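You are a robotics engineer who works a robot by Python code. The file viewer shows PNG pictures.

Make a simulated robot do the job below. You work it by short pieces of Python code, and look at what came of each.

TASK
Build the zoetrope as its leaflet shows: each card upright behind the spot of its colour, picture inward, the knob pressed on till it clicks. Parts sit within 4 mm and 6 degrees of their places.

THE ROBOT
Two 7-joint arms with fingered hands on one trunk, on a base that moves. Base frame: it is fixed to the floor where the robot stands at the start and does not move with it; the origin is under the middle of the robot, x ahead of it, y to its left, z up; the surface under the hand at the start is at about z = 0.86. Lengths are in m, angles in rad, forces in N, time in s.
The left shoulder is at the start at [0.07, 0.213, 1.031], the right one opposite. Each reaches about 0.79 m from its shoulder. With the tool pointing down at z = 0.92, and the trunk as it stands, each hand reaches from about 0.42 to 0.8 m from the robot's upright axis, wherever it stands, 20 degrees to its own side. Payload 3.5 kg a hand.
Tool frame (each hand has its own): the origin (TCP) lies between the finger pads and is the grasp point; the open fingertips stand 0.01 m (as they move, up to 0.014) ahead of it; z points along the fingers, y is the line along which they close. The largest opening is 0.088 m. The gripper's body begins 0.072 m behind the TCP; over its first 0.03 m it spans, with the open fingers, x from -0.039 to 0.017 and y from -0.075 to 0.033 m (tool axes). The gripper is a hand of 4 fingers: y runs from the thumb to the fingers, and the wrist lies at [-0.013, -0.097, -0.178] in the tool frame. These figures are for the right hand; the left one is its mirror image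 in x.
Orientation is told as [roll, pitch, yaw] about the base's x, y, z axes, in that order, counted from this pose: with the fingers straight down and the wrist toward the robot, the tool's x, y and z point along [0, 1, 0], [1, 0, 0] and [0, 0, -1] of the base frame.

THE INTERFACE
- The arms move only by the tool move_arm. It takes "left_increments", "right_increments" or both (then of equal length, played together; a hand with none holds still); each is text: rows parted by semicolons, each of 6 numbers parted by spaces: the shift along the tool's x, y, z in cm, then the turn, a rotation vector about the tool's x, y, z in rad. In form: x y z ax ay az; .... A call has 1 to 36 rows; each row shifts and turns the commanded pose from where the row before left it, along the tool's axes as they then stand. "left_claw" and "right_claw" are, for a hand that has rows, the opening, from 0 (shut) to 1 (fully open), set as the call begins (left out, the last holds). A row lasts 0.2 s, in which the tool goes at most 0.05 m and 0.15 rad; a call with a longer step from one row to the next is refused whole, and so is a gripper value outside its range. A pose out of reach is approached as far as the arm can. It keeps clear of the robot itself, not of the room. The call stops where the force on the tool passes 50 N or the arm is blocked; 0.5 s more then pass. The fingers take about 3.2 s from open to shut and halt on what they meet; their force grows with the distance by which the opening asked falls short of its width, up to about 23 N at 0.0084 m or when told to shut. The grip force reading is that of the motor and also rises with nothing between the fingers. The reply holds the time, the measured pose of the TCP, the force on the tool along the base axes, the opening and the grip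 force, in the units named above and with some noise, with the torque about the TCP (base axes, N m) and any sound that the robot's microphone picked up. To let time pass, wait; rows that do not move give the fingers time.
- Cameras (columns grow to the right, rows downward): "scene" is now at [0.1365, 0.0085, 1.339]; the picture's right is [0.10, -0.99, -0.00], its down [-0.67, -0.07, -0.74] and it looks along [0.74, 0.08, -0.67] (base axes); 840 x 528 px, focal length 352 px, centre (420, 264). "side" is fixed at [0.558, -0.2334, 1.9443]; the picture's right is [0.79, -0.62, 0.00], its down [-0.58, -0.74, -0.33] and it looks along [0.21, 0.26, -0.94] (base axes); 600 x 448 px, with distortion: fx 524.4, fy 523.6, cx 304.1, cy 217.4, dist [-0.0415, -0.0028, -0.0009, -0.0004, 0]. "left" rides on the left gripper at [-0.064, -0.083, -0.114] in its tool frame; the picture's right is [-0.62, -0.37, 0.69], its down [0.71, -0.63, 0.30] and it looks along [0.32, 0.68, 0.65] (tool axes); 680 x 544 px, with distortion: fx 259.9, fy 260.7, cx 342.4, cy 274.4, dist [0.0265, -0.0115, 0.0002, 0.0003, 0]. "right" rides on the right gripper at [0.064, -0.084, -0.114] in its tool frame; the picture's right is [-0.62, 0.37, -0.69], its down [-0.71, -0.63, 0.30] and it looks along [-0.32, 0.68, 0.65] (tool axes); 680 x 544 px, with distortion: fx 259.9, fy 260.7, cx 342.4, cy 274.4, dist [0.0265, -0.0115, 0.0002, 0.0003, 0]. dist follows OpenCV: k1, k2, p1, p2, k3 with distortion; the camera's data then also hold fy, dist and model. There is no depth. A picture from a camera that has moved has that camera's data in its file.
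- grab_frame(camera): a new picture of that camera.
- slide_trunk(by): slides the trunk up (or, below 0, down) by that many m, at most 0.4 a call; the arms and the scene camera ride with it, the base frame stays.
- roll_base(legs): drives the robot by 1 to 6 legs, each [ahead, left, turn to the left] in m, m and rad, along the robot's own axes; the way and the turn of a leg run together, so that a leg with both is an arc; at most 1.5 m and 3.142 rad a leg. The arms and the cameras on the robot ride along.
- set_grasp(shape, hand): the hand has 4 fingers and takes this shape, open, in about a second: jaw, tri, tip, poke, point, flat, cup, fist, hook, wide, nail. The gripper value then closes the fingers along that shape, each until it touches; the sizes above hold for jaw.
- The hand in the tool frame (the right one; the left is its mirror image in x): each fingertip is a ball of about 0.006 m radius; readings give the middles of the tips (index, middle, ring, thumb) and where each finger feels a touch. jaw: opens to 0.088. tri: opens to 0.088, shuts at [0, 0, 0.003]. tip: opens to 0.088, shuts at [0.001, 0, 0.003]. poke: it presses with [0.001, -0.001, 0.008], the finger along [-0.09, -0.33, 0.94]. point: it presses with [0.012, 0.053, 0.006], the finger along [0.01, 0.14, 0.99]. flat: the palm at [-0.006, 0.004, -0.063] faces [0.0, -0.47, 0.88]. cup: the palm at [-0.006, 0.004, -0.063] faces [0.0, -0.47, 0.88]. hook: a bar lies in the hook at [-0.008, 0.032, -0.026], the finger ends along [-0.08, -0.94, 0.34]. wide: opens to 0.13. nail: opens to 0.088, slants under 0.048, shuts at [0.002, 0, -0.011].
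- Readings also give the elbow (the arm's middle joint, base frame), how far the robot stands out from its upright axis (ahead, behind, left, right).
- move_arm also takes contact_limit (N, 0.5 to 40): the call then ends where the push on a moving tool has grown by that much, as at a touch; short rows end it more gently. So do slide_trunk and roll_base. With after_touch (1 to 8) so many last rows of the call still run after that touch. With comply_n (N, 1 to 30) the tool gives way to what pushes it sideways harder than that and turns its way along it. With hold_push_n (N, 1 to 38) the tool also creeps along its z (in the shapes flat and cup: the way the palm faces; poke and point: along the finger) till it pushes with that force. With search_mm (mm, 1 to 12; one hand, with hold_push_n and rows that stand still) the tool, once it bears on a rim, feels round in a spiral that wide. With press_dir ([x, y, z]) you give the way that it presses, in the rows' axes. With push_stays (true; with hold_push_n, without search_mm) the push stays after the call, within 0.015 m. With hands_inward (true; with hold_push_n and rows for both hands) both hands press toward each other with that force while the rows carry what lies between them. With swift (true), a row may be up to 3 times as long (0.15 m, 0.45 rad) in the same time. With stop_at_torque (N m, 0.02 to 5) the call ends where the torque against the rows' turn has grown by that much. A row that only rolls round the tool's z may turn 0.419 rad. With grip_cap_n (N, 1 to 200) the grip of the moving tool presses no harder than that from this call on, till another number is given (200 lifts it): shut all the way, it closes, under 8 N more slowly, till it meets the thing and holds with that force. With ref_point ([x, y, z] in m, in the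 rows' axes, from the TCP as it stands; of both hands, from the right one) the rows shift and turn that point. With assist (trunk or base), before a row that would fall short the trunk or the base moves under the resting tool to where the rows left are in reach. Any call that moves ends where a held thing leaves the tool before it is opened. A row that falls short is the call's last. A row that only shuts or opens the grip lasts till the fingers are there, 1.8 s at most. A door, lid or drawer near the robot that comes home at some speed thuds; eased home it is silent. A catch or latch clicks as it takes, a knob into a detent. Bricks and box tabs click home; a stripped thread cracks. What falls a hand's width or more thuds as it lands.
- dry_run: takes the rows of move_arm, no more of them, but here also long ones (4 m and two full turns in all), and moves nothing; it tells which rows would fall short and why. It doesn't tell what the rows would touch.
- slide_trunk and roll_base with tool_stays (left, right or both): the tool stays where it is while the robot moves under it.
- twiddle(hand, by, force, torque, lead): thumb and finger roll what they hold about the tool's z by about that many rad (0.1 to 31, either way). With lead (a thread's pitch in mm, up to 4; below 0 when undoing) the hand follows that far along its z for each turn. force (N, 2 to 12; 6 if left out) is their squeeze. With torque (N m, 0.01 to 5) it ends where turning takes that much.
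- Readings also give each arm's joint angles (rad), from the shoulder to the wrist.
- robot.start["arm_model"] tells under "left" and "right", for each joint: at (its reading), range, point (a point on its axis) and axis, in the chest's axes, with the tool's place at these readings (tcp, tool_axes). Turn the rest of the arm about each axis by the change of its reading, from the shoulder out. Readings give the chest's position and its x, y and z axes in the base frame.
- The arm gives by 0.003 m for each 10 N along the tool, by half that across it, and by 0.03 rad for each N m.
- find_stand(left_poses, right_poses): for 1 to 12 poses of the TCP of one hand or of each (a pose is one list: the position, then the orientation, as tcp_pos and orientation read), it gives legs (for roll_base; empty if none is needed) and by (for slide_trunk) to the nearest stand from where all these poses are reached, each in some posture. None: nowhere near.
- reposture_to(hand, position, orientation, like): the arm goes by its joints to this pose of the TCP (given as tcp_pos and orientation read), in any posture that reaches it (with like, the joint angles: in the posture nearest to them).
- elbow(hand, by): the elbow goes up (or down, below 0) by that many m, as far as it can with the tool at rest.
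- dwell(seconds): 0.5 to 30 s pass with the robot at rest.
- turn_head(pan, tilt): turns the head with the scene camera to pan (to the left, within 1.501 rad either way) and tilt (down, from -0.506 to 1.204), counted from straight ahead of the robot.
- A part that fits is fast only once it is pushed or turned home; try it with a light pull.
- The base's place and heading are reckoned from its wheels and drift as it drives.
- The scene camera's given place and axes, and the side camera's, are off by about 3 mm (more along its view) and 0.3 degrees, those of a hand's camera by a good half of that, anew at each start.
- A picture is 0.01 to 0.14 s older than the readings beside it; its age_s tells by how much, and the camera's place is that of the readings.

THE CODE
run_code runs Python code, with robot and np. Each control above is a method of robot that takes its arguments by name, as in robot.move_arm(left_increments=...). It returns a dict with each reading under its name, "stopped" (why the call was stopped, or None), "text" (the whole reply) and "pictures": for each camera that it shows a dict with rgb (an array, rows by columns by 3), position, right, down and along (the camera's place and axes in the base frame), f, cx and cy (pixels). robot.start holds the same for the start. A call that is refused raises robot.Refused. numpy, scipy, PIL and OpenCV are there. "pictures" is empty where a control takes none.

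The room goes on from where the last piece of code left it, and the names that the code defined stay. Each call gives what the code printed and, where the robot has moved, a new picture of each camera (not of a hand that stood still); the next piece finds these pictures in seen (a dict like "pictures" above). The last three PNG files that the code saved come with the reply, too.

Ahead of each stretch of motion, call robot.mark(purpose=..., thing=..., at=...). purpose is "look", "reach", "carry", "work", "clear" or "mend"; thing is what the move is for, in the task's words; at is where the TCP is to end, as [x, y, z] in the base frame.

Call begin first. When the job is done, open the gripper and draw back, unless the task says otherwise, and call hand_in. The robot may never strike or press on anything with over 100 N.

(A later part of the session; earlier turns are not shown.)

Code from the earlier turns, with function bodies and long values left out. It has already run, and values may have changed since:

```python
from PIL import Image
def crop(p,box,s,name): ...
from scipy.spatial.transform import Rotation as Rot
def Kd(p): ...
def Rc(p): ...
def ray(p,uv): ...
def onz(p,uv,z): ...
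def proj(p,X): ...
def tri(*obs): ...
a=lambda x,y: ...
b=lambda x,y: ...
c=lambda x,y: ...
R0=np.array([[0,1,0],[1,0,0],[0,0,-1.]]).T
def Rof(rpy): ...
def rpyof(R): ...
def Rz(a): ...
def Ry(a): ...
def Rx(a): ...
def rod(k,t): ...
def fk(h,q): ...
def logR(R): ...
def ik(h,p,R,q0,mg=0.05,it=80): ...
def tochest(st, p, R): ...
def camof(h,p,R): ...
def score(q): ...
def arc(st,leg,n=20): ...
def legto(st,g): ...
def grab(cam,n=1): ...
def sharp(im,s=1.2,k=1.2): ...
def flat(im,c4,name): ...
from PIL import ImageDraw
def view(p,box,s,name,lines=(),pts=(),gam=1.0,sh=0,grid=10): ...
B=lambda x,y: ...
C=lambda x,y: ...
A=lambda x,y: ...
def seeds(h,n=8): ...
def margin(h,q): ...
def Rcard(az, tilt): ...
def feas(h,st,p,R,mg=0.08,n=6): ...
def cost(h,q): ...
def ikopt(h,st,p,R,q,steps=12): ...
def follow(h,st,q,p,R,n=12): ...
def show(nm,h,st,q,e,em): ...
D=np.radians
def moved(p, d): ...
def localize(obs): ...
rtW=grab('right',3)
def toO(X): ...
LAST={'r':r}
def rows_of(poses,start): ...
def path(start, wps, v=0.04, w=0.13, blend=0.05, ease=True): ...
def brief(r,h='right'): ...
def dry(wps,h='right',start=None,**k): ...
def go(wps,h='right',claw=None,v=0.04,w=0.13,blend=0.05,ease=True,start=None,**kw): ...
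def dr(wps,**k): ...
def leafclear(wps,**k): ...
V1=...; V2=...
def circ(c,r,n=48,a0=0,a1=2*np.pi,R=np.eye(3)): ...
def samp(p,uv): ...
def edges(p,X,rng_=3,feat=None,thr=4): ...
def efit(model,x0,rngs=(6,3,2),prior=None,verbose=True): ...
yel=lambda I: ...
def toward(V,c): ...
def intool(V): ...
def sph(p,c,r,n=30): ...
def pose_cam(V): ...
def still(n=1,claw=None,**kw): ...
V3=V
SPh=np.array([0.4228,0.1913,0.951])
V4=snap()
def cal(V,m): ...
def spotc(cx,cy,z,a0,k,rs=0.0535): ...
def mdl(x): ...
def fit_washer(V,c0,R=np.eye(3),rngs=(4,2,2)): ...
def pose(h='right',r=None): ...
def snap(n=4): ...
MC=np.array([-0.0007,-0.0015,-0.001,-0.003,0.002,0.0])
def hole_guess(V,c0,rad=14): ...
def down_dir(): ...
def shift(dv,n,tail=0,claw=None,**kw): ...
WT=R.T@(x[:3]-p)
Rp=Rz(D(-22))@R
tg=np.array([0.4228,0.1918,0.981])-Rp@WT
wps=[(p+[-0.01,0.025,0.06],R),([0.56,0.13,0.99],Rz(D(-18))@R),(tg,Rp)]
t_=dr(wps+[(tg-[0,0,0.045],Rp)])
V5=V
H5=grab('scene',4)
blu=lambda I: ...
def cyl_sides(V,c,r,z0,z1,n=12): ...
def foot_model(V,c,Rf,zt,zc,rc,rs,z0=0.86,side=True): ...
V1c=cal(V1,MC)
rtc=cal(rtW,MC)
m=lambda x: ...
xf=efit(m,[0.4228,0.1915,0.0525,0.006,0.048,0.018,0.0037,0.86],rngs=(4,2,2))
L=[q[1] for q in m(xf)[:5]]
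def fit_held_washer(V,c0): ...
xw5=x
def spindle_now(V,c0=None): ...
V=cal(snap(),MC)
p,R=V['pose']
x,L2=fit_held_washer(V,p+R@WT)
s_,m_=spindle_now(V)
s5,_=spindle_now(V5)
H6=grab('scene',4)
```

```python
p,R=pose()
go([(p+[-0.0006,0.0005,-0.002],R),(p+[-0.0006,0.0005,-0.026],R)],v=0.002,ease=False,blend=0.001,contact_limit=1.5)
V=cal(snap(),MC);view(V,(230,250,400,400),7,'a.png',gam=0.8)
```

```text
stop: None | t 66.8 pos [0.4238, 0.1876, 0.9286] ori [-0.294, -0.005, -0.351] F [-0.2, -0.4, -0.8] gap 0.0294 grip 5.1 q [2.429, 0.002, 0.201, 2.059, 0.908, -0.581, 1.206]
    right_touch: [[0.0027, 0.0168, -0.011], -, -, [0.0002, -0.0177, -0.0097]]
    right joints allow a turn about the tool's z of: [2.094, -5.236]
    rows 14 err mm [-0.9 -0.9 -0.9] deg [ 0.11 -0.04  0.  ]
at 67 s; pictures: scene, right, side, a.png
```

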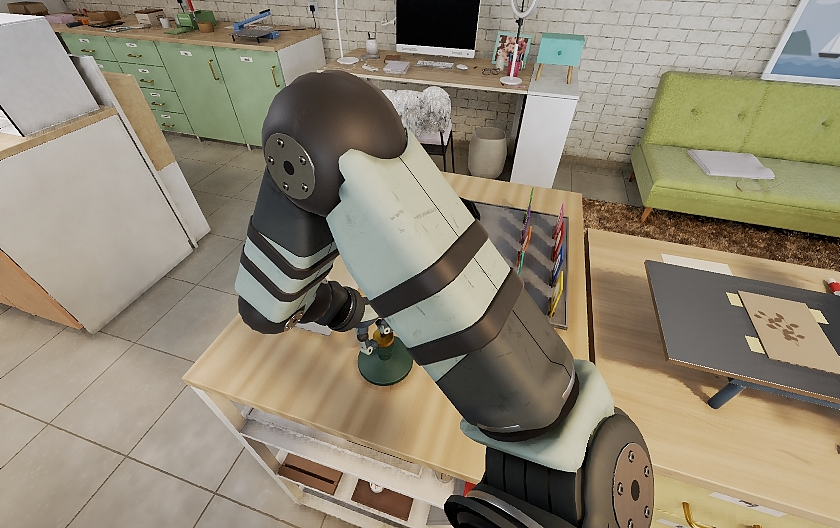

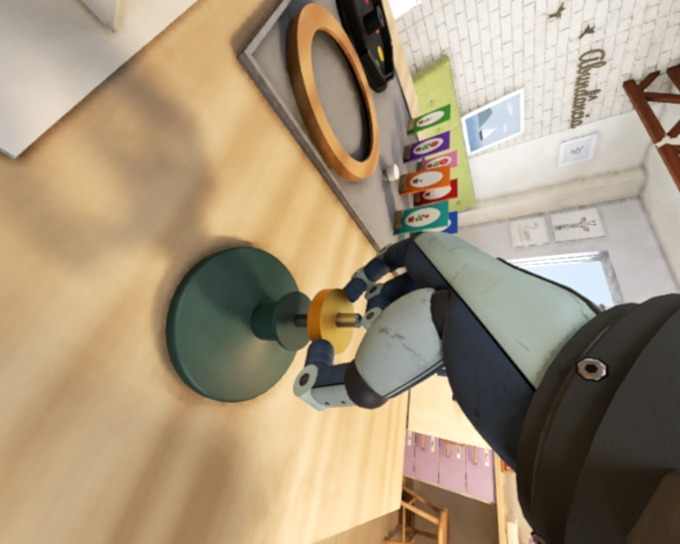

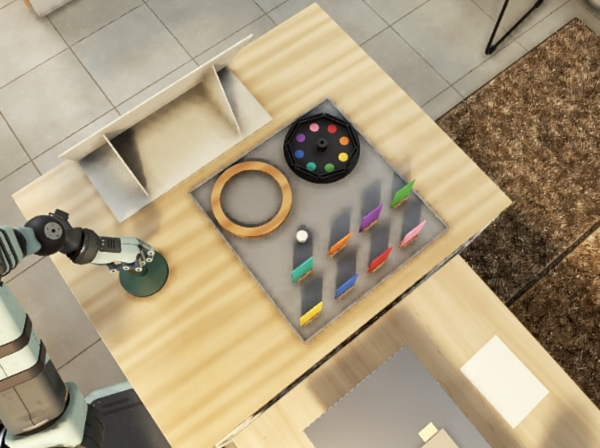

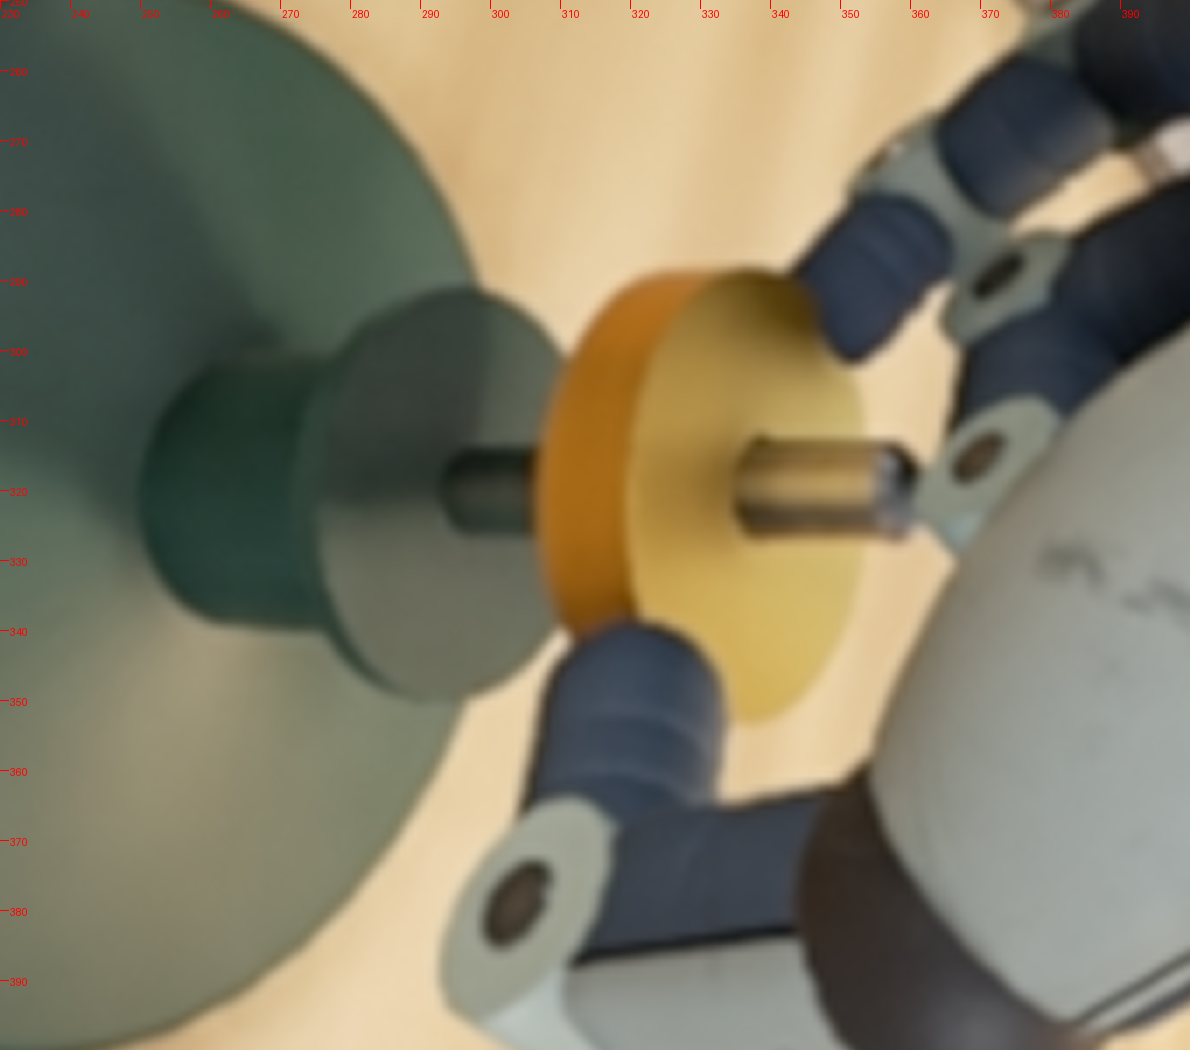

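```python
p,R=pose();robot.mark(purpose='clear',thing='washer',at=(p+[0,0,0.06]).tolist())
up=100*R.T@[0,0,1.]
rows='; '.join('%.4f %.4f %.4f 0 0 0'%tuple(up*s) for s in (0,0.001,0.002,0.004,0.008,0.015,0.02,0.015))
r=robot.move_arm(right_increments=rows,right_claw=0.54);LAST['r']=r;brief(r)
V=cal(snap(),MC);s_,m_=spindle_now(V);V6=V
view(V,(100,230,380,410),4.5,'a.png',gam=0.8,lines=[circ([s_[0],s_[1],0.9191],0.018)])
HUBh=np.array([0.8995,0.1967,0.900])
for az in (-10,5,20):
  for th in (12,16,20):
    Rh=Rz(D(az))@Ry(-D(th))@R0
    print(az,th,dr([([0.62,0.19,1.0],Rz(D(-10))@Ry(-D(th))@R0),(HUBh+[0,0,0.05],Rh),(HUBh-[0,0,0.008],None)],blend=0.001)[:200])
```

```text
stop: None | t 69.9 pos [0.4228, 0.1871, 0.9939] ori [-0.294, -0.005, -0.352] F [0.1, -0.3, 0.8] gap 0.0474 grip 0.0 q [2.611, -0.026, 0.19, 2.061, 0.948, -0.724, 1.072]
    right joints allow a turn about the tool's z of: [2.443, -5.236]
fit [0.4223 0.1916] med res 0.19 px, n 106
-10 12 right hand would fall short: row 13, 15 (row 13: the arm is stretched; short by 0.021 m and 0.0 rad; no clear posture reaches the last pose from here; it does with the base 0.1 m ahead and 0.0 to the 
-10 16 right hand would fall short: row 13, 14 (row 13: the arm is stretched; short by 0.012 m and 0.0 rad; no clear posture reaches the last pose from here; it does with the base 0.1 m ahead and 0.0 to the 
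-10 20 right hand would fall short: row 13, 15 (row 13: the arm is stretched; short by 0.005 m and 0.0 rad; the last pose is in reach with the trunk moved by -0.1 m; with assist the robot looks for a place f
5 12 right hand would fall short: row 13, 15 (row 13: the arm is stretched; short by 0.005 m and 0.0 rad; the last pose is in reach with the trunk moved by -0.1 m; with assist the robot looks for a place f
5 16 every row is in reach
5 20 every row is in reach
20 12 right hand would fall short: row 14 (row 14: the arm is stretched; short by 0.02 m and 0.0 rad; the last pose is in reach with the trunk moved by -0.05 m; with assist the robot looks for a place from 
20 16 every row is in reach
20 20 every row is in reach
at 70 s; pictures: scene, right, side, a.png
```

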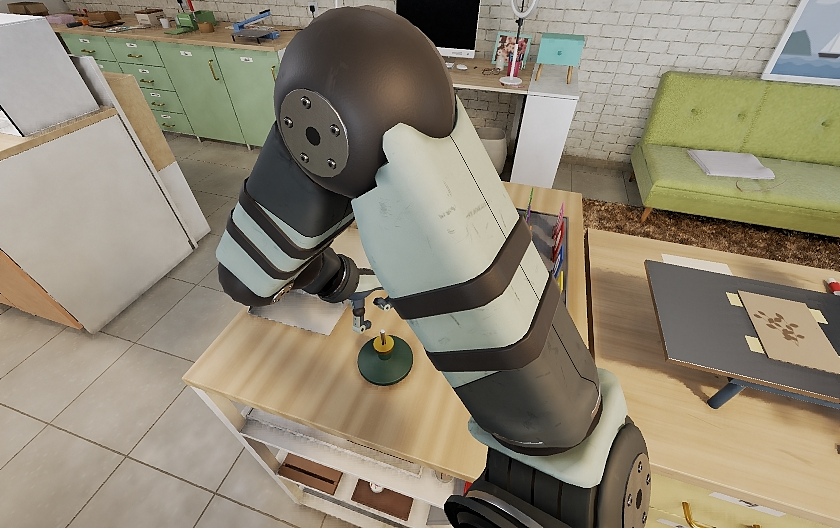

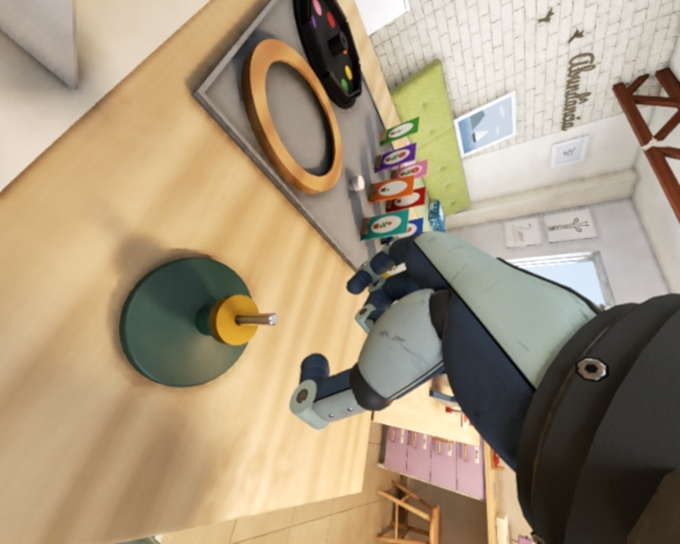

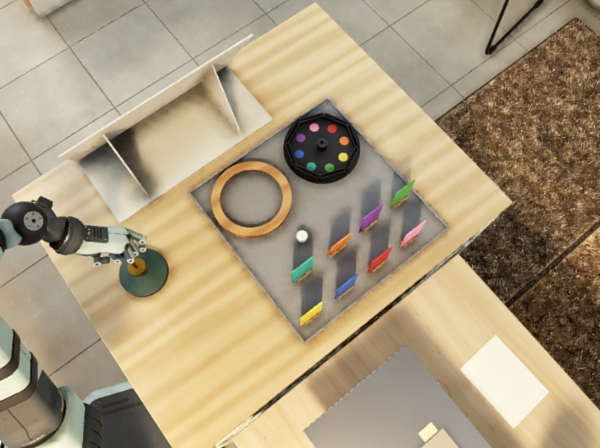

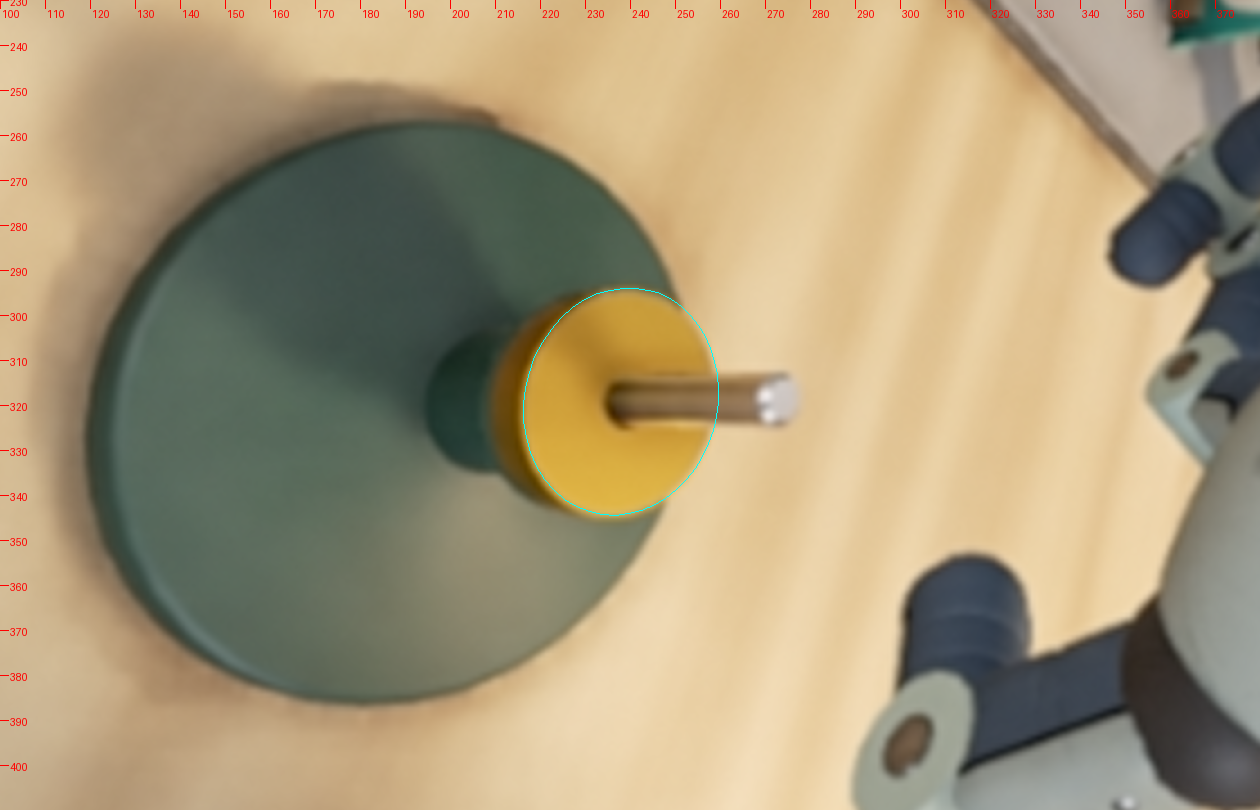

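```python
Vc={n:cal(v,MC) for n,v in (('1',V1),('2',V2),('3',V3),('4',V4),('w',rtW))}
vis=[(Vc['1'],[0,2,3,4]),(Vc['2'],[0,1,3,4]),(Vc['3'],[0,1]),(Vc['4'],[0,1]),(Vc['w'],[1,2,3,4,0])]
xd=efit(lambda x:[(V,circ(spotc(*x[:4],k,x[4]),x[5],24)) for V,ks in vis for k in ks],[0.8995,0.1967,0.8745,-1.117,0.0535,0.011],rngs=(3,2,2))
V=Vc['2'];xd2=efit(lambda x:[(V,circ(spotc(x[0],x[1],xd[2],x[2],k,xd[4]),xd[5],24)) for k in (0,1,3,4)],xd[[0,1,3]],rngs=(2,2))
o,v=ray(V,(265.5,73.7));t=(xd2[:2]-o[:2])@v[:2]/(v[:2]@v[:2]);print('hub top',o+t*v);zt=(o+t*v)[2]
def slot_lines(c,a0,z,rr,half=0.028):
    out=[]
    for k in range(8):
        a_=a0+k*np.pi/4;n=np.array([np.cos(a_),np.sin(a_),0]);t=np.array([-n[1],n[0],0]);c3=np.array([c[0],c[1],z])
        out.append(np.linspace(c3+n*rr-t*half,c3+n*rr+t*half,10))
    return out
view(V,(150,0,330,175),7,'a.png',gam=0.55,lines=[circ([xd2[0],xd2[1],zt],0.012),circ([xd2[0],xd2[1],xd[2]],0.012),circ([xd2[0],xd2[1],0.8665],0.085)]+slot_lines(xd2,xd2[2],xd[2]+0.014,0.073))
for pit,rol,az in ((14,0,12),(12,0,15),(8,20,-10),(5,25,-15),(0,32,-25),(8,-25,45),(10,-20,40),(12,-10,28),(10,12,0)):
    Rh=Rz(D(az))@Ry(-D(pit))@R0@Ry(D(rol))
    w_=[([0.62,0.19,1.0],Rz(D(-10-az))@Rh),(HUBh+[0,0,0.035],Rh),(HUBh-[0,0,0.012],None)]
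    t_=dr(w_,blend=0.001);print(pit,rol,az,t_[:110])
    if t_.startswith('every'):
        for a2 in (-50,-30,-10):
            print('     place',a2,dr(w_+[(HUBh+[-0.03,0,0.08],None),(SPh+[0,0,0.045],Rz(D(a2-az))@Rh),(SPh-[0,0,0.012],None)],blend=0.001)[:130])
```

```text
fit [ 0.9012  0.1964  0.8726 -1.1162  0.0538  0.0109] med res 0.26 px, n 394
fit [ 0.9016  0.1964 -1.1185] med res 0.14 px, n 96
hub top [0.9016 0.1963 0.8961]
14 0 12 every row is in reach
     place -50 every row is in reach
     place -30 every row is in reach
     place -10 every row is in reach
12 0 15 right hand would fall short: row 14 (row 14: the arm is stretched; short by 0.02 m and 0.0 rad; the last pose 
8 20 -10 every row is in reach
     place -50 every row is in reach
     place -30 every row is in reach
     place -10 right hand would fall short: row 28, 29 (row 28: joint 4 at its end (1 is at the shoulder); short by 0.02 m and 0.0 rad; the last 
5 25 -15 every row is in reach
     place -50 every row is in reach
     place -30 every row is in reach
     place -10 right hand would fall short: row 28, 29 (row 28: joint 4 at its end (1 is at the shoulder); short by 0.036 m and 0.0 rad; the last
0 32 -25 every row is in reach
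     place -50 every row is in reach
     place -30 right hand would fall short: row 29, 30 (row 29: joint 4 at its end (1 is at the shoulder); short by 0.011 m and 0.0 rad; the last
     place -10 right hand would fall short: row 28, 29, 30 (row 28: joint 4 at its end (1 is at the shoulder); short by 0.011 m and 0.0 rad; the 
8 -25 45 right hand would fall short: row 15 (row 15: the arm is stretched; short by 0.016 m and 0.0 rad; the last pose
10 -20 40 right hand would fall short: row 14 (row 14: the arm is stretched; short by 0.01 m and 0.0 rad; the last pose 
12 -10 28 right hand would fall short: row 14 (row 14: the arm is stretched; short by 0.02 m and 0.0 rad; the last pose 
10 12 0 right hand would fall short: row 15 (row 15: the arm is stretched; short by 0.016 m and 0.0 rad; the last pose
at 70 s; pictures: scene, side, a.png
```

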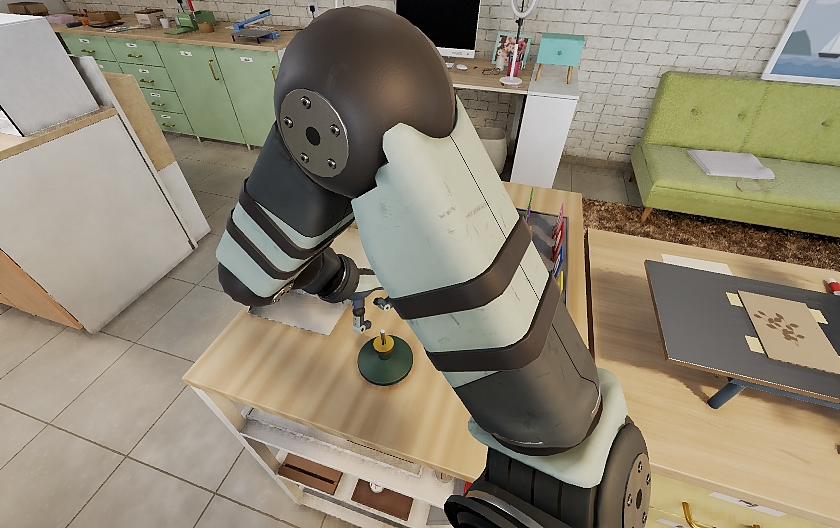

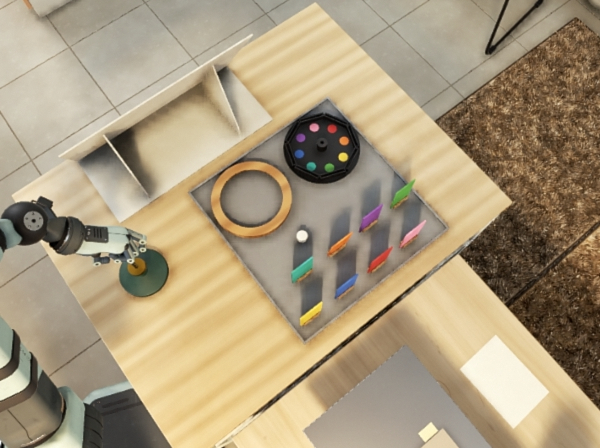

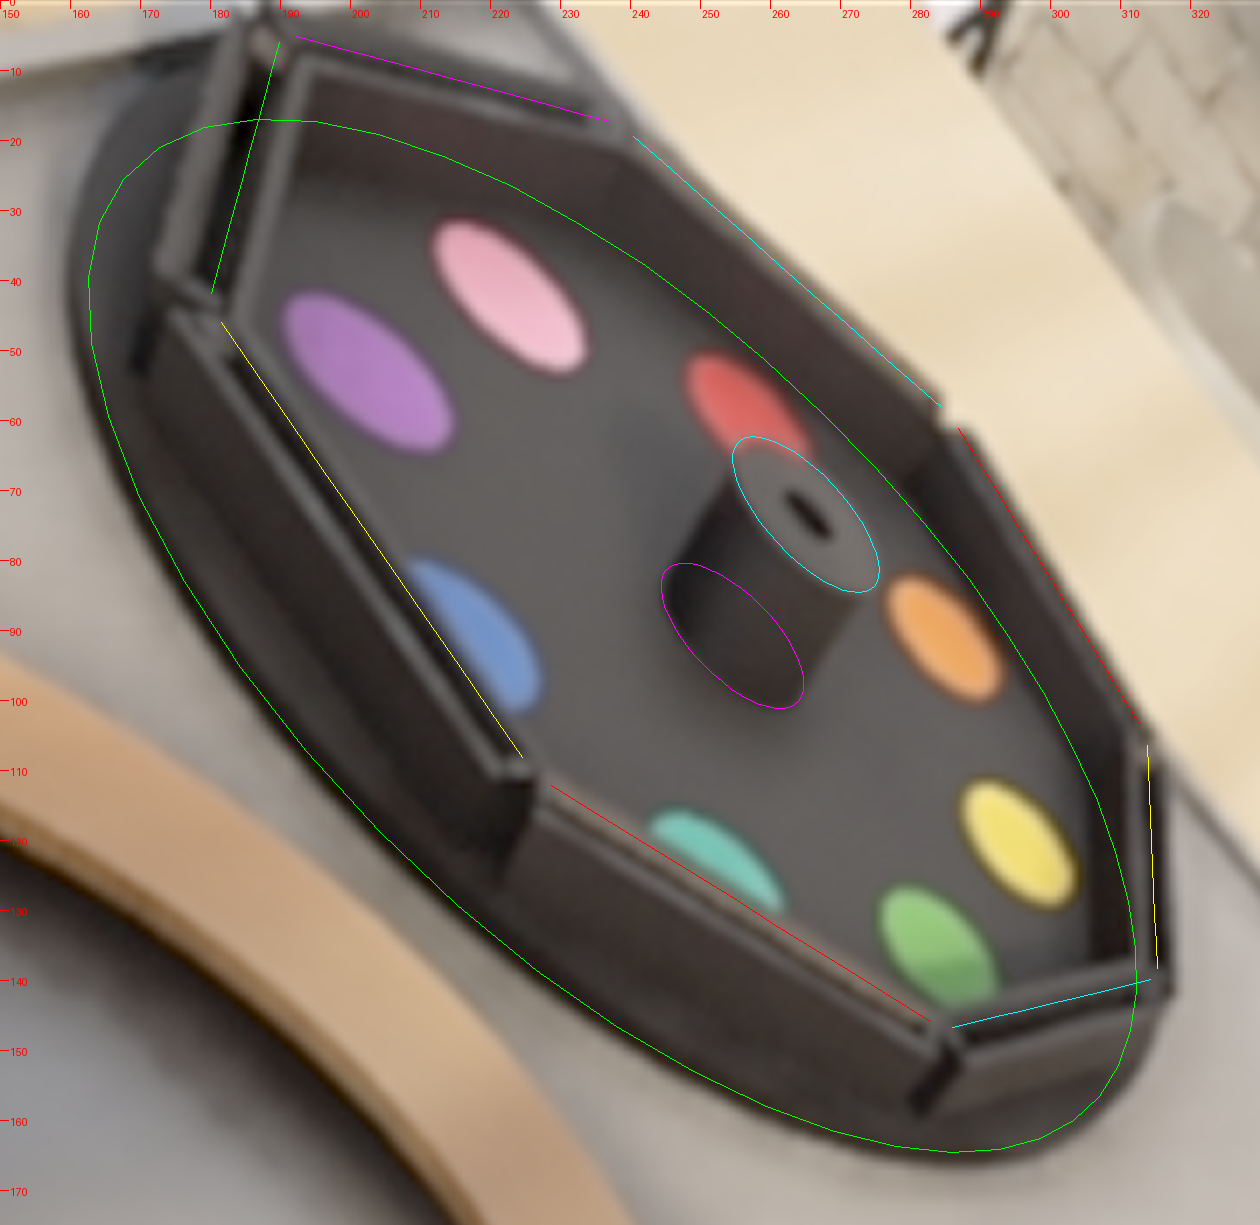

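```python
HUBh=np.array([0.9012,0.1964,0.896]);Rh=Rz(D(10))@Ry(-D(16))@R0
wps=[([0.62,0.18,0.99],Rz(D(-10))@Ry(-D(10))@R0),(HUBh+[-0.04,-0.004,0.055],Rh),(HUBh+[-0.002,0,0.03],Rh)]
t_=dr(wps+[(HUBh-[0,0,0.012],None)]);print(t_,leafclear(wps));assert t_.startswith('every')
robot.mark(purpose='reach',thing='drum',at=(HUBh-[0,0,0.007]).tolist())
r=robot.set_grasp(shape='tri',hand='right');LAST['r']=r
go(wps,claw=0.52,grip_cap_n=14)
V=cal(snap(),MC);V7=V;tips=np.array(LAST['r']['right_fingertips']);print(tips)
view(V,(190,180,470,470),4.4,'a.png',gam=0.55,lines=[circ(spotc(*xd[:4],k,xd[4]),xd[5]) for k in range(8)]+[circ(HUBh,0.012)])
```

```text
every row is in reach 0.06074425680636814
stop: None | t 74.9 pos [0.8991, 0.1969, 0.9269] ori [0.002, -0.275, 0.169] F [-0.3, -0.7, 1.2] gap 0.0454 grip 0.0 q [1.792, 0.759, -0.278, 0.565, 0.131, -0.271, 0.225]
    right joints allow a turn about the tool's z of: [0.175, -0.349]
    rows 14 err mm [-0.1  0.5  0.9] deg [ 0.07  0.26 -0.29]
[[ 0.0069  0.0288  0.0042]
 [-0.0066  0.0288  0.003 ]
 [-0.0211 -0.006  -0.0457]
 [ 0.0001 -0.029   0.0032]]
at 75 s; pictures: scene, right, side, a.png
```

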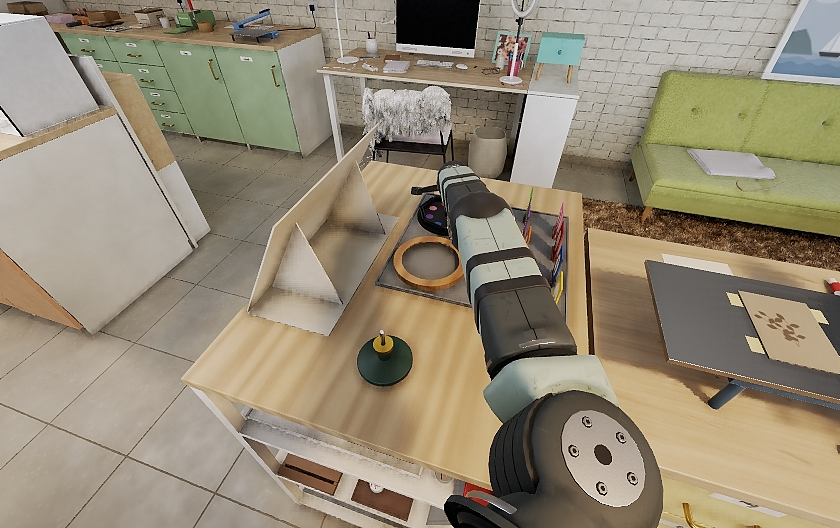

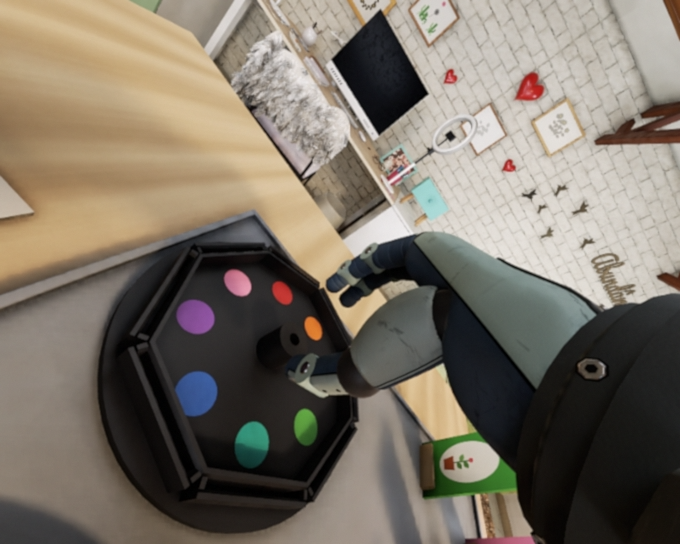

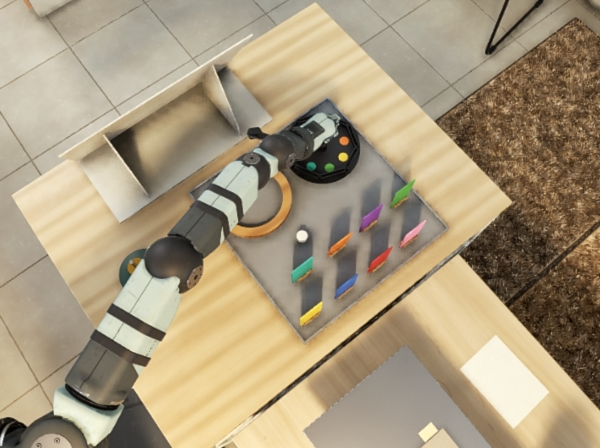

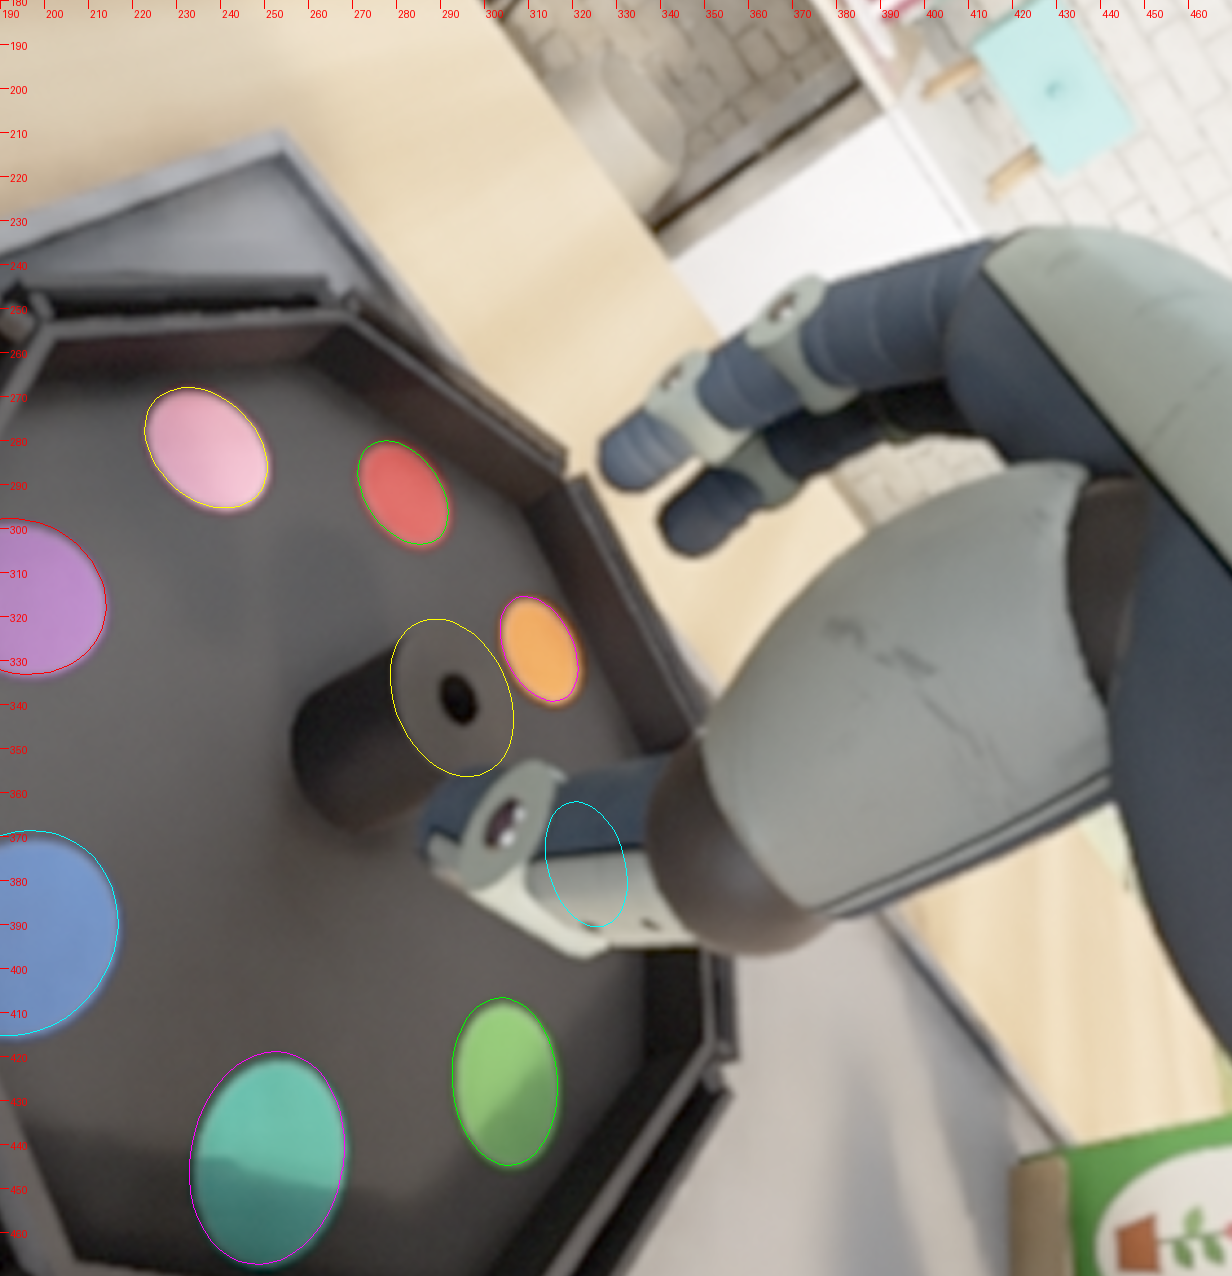

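```python
RS=0.0538;rs_=0.0109
def drumT(x): return np.array(x[:3]),Rot.from_rotvec([x[4],x[5],0]).as_matrix()@Rz(x[3])
def fit_drum(V,x0,ks=range(8),rngs=(8,4,2,2),flat=False,verbose=True):
    def m(x):
        c_,R_=drumT(np.r_[x,0,0] if flat else x);return [(V,c_+circ(spotc(0,0,0,0,k,RS),rs_,24)@R_.T,None,12) for k in ks]
    x=efit(m,x0[:4] if flat else x0,rngs=rngs,verbose=verbose);return np.r_[x,0,0] if flat else x
xD=fit_drum(V7,np.r_[xd[:4],0,0],ks=range(1,8));xDf=fit_drum(V7,xD,ks=range(1,8),flat=True)
def ortho(V,c_,R_,half,res,gam=0.5,z=0,lo=None):
    g=np.arange(-half,half,res);X,Y=np.meshgrid(g,-g);Pw=c_+np.c_[X.ravel(),Y.ravel(),0*X.ravel()+z]@R_.T
    cc=(Pw-V['position'])@Rc(V);n=cc[:,:2]/cc[:,2:];K,d_=Kd(V);r2=(n**2).sum(1);f_=1+d_[0]*r2+d_[1]*r2**2
    u=n[:,0]*f_+2*d_[2]*n[:,0]*n[:,1]+d_[3]*(r2+2*n[:,0]**2);v=n[:,1]*f_+d_[2]*(r2+2*n[:,1]**2)+2*d_[3]*n[:,0]*n[:,1]
    uv=np.c_[K[0,0]*u+K[0,2],K[1,1]*v+K[1,2]].reshape(*X.shape,2)
    return (255*(np.clip(samp(V,uv),0,255)/255)**gam).astype(np.uint8)
c_,R_=drumT(xD)
view(V7,(90,230,370,540),4.2,'a.png',gam=0.5,sh=0.8)
I=Image.fromarray(ortho(V7,c_,R_,0.09,0.00015,z=0.0135));d_=ImageDraw.Draw(I)
for rr in (0.070,0.075,0.080):
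    for L in slot_lines([0,0],0,0,rr,0.004): d_.line([((q[0]+.09)/.00015,(.09-q[1])/.00015) for q in L],fill=(255,0,0))
I.save('b.png')
```

```text
fit [ 0.9014  0.1956  0.8723 -1.113   0.0034 -0.0016] med res 0.27 px, n 166
fit [ 0.9014  0.1957  0.8724 -1.1162] med res 0.28 px, n 166
at 75 s; pictures: a.png, b.png
```

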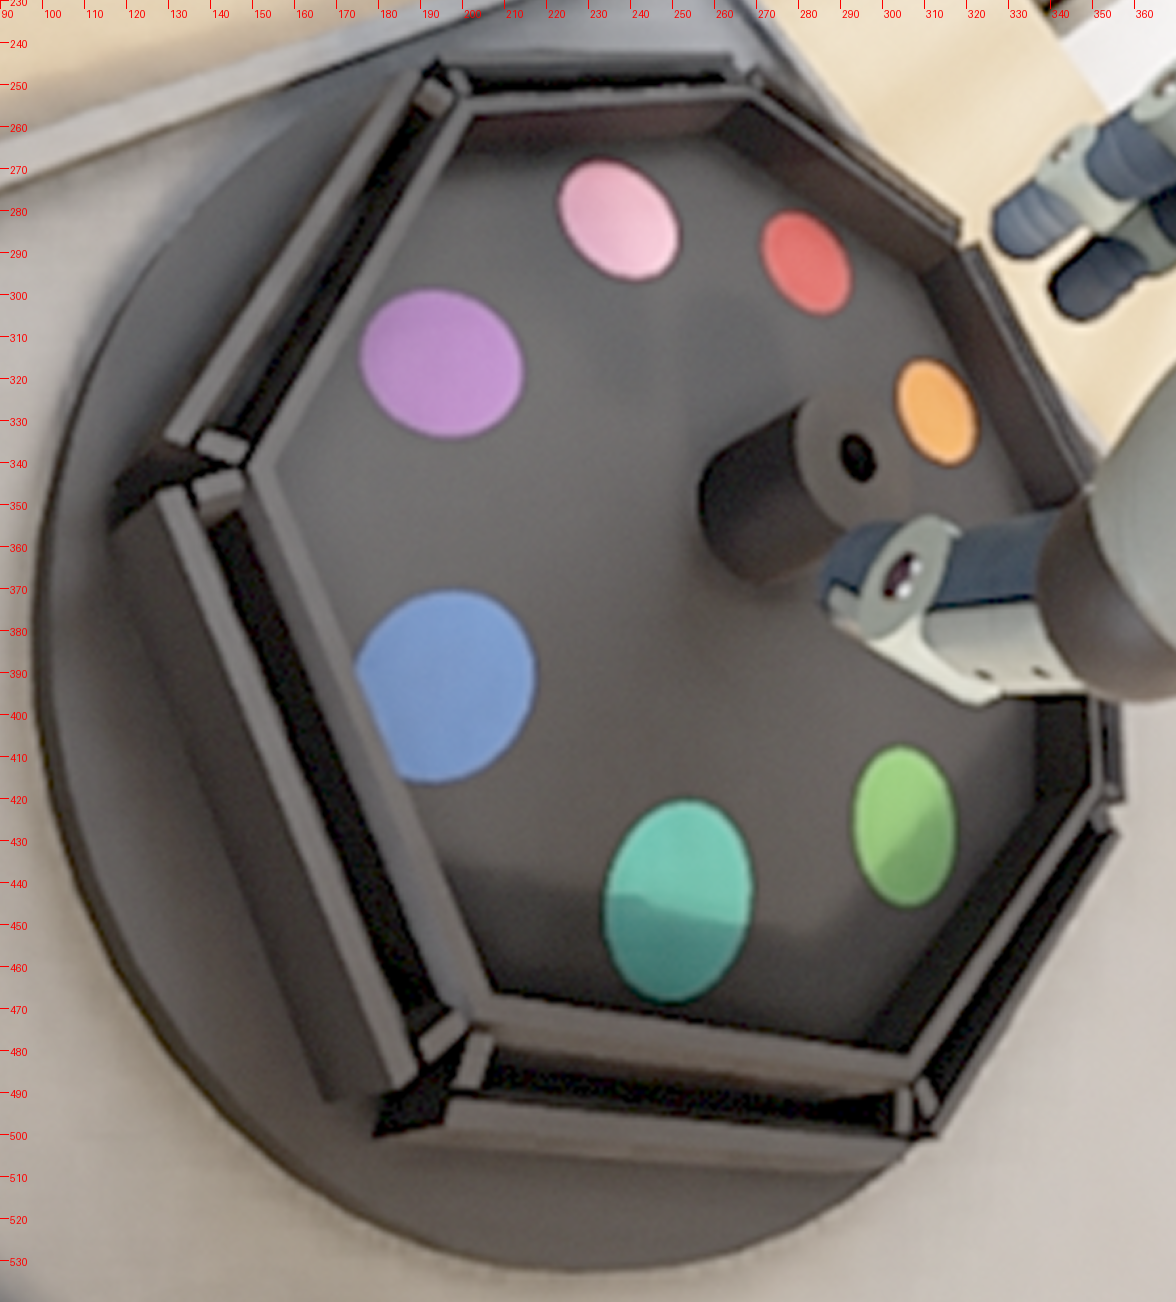

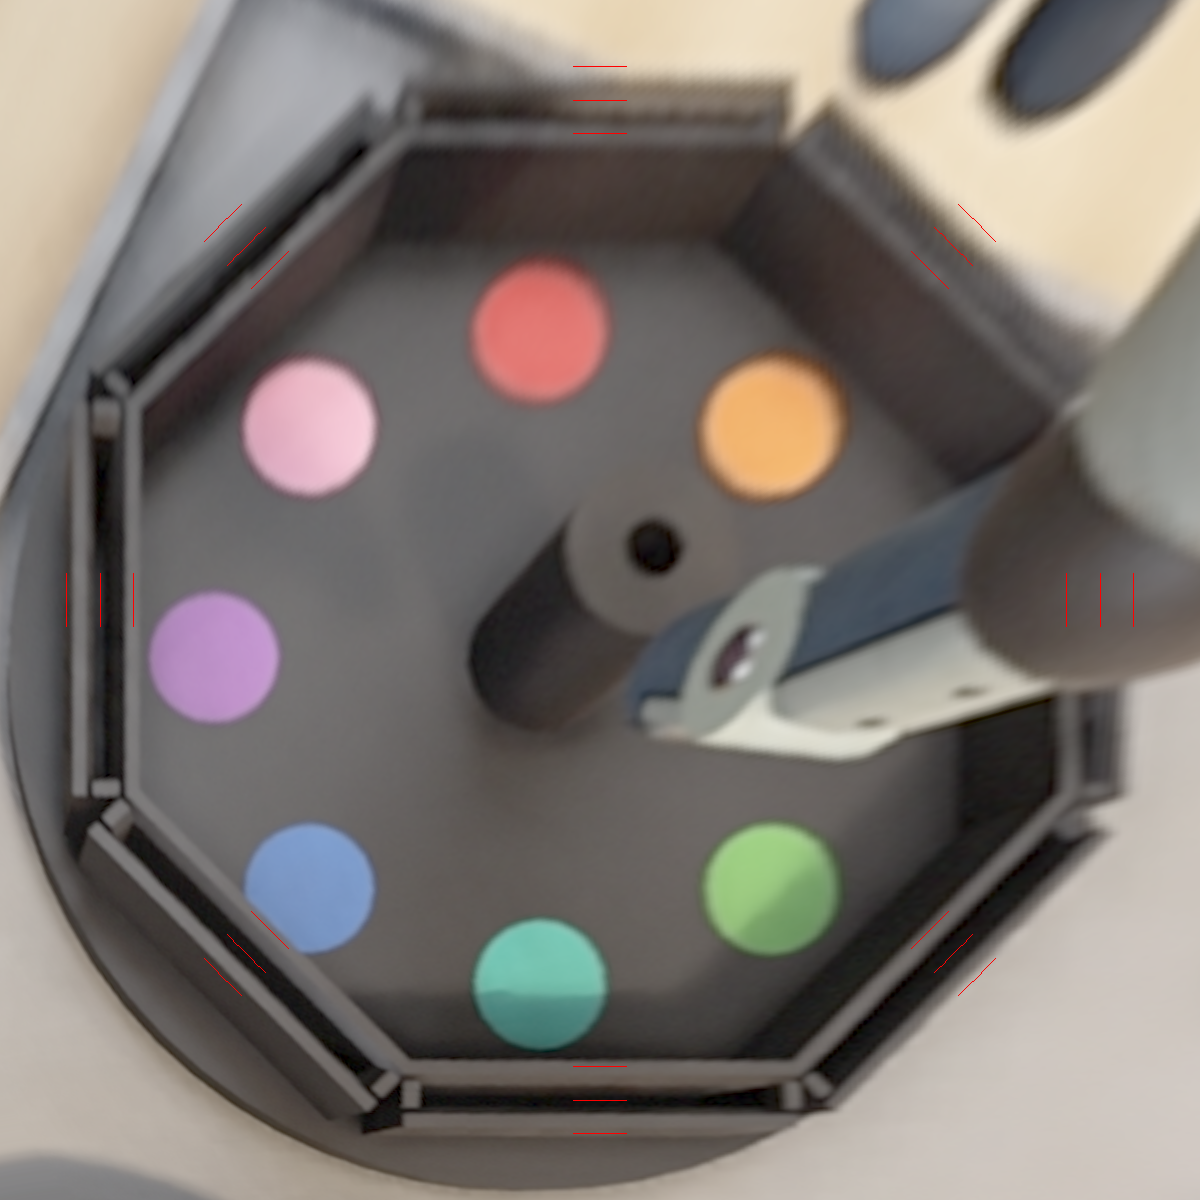

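```python
tg=np.r_[xDf[:2],xDf[2]+0.0143]-Rh@[0,0,0.0035]
wps=[(tg+[0,0,0.02],Rh),(tg,Rh)];t_=dr(wps);print(t_);assert t_.startswith('every')
go(wps,v=0.007,claw=0.39,blend=0.005)
V=cal(snap(),MC);x=fit_drum(V,xDf,ks=[2,3,4,5,6,7]);p,R=V['pose'];tips=np.array(LAST['r']['right_fingertips']);tw=p+tips[[0,1,3]]@R.T-x[:3];print(tw)
mid=(tw[0]+tw[1])/4+tw[2]/2
if np.linalg.norm(mid[:2])<0.002 and 0.012<mid[2]<0.0165:
    still(4,claw=0.0,grip_cap_n=14)
    V=cal(snap(),MC);x=fit_drum(V,x,ks=[2,3,4,5,6,7]);print(LAST['r']['right_fingertips'])
xD=x;view(V,(230,230,430,430),6,'a.png',gam=0.55)
```

```text
every row is in reach
stop: None | t 76.6 pos [0.9002, 0.1971, 0.8889] ori [0.002, -0.279, 0.176] F [-0.6, 0.0, 0.5] gap 0.0339 grip 0.2 q [1.613, 0.775, -0.211, 0.435, 0.098, -0.276, 0.281]
    right joints allow a turn about the tool's z of: [0.175, -0.349]
    rows 7 err mm [-0.2  1.5 -1.1] deg [0.11 0.03 0.12]
fit [ 0.9009  0.1974  0.8716 -1.1102  0.0034 -0.0052] med res 0.36 px, n 139
[[ 0.021   0.0109  0.0195]
 [ 0.0228 -0.0025  0.0209]
 [-0.0227 -0.0043  0.0071]]
stop: None | t 79.0 pos [0.9, 0.1966, 0.8887] ori [0.002, -0.278, 0.176] F [0.5, -0.4, 0.0] gap 0.0166 grip 10.2 q [1.621, 0.775, -0.213, 0.449, 0.099, -0.271, 0.276]
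    right_mean force: [0.05, 0.33, 0.0]
    right_touch: [[0.0052, 0.0094, 0.0034], [-0.006, 0.0112, 0.0019], -, [0.0003, -0.0113, 0.0027]]
    right joints allow a turn about the tool's z of: [0.175, -0.349]
fit [ 0.8994  0.1964  0.8719 -1.116  -0.0003 -0.0008] med res 0.37 px, n 138
[[0.008, 0.0129, 0.0045], [-0.0081, 0.0139, 0.0028], [-0.0206, -0.0033, -0.0553], [0.0007, -0.0164, 0.0018]]
at 79 s; pictures: scene, right, side, a.png
```

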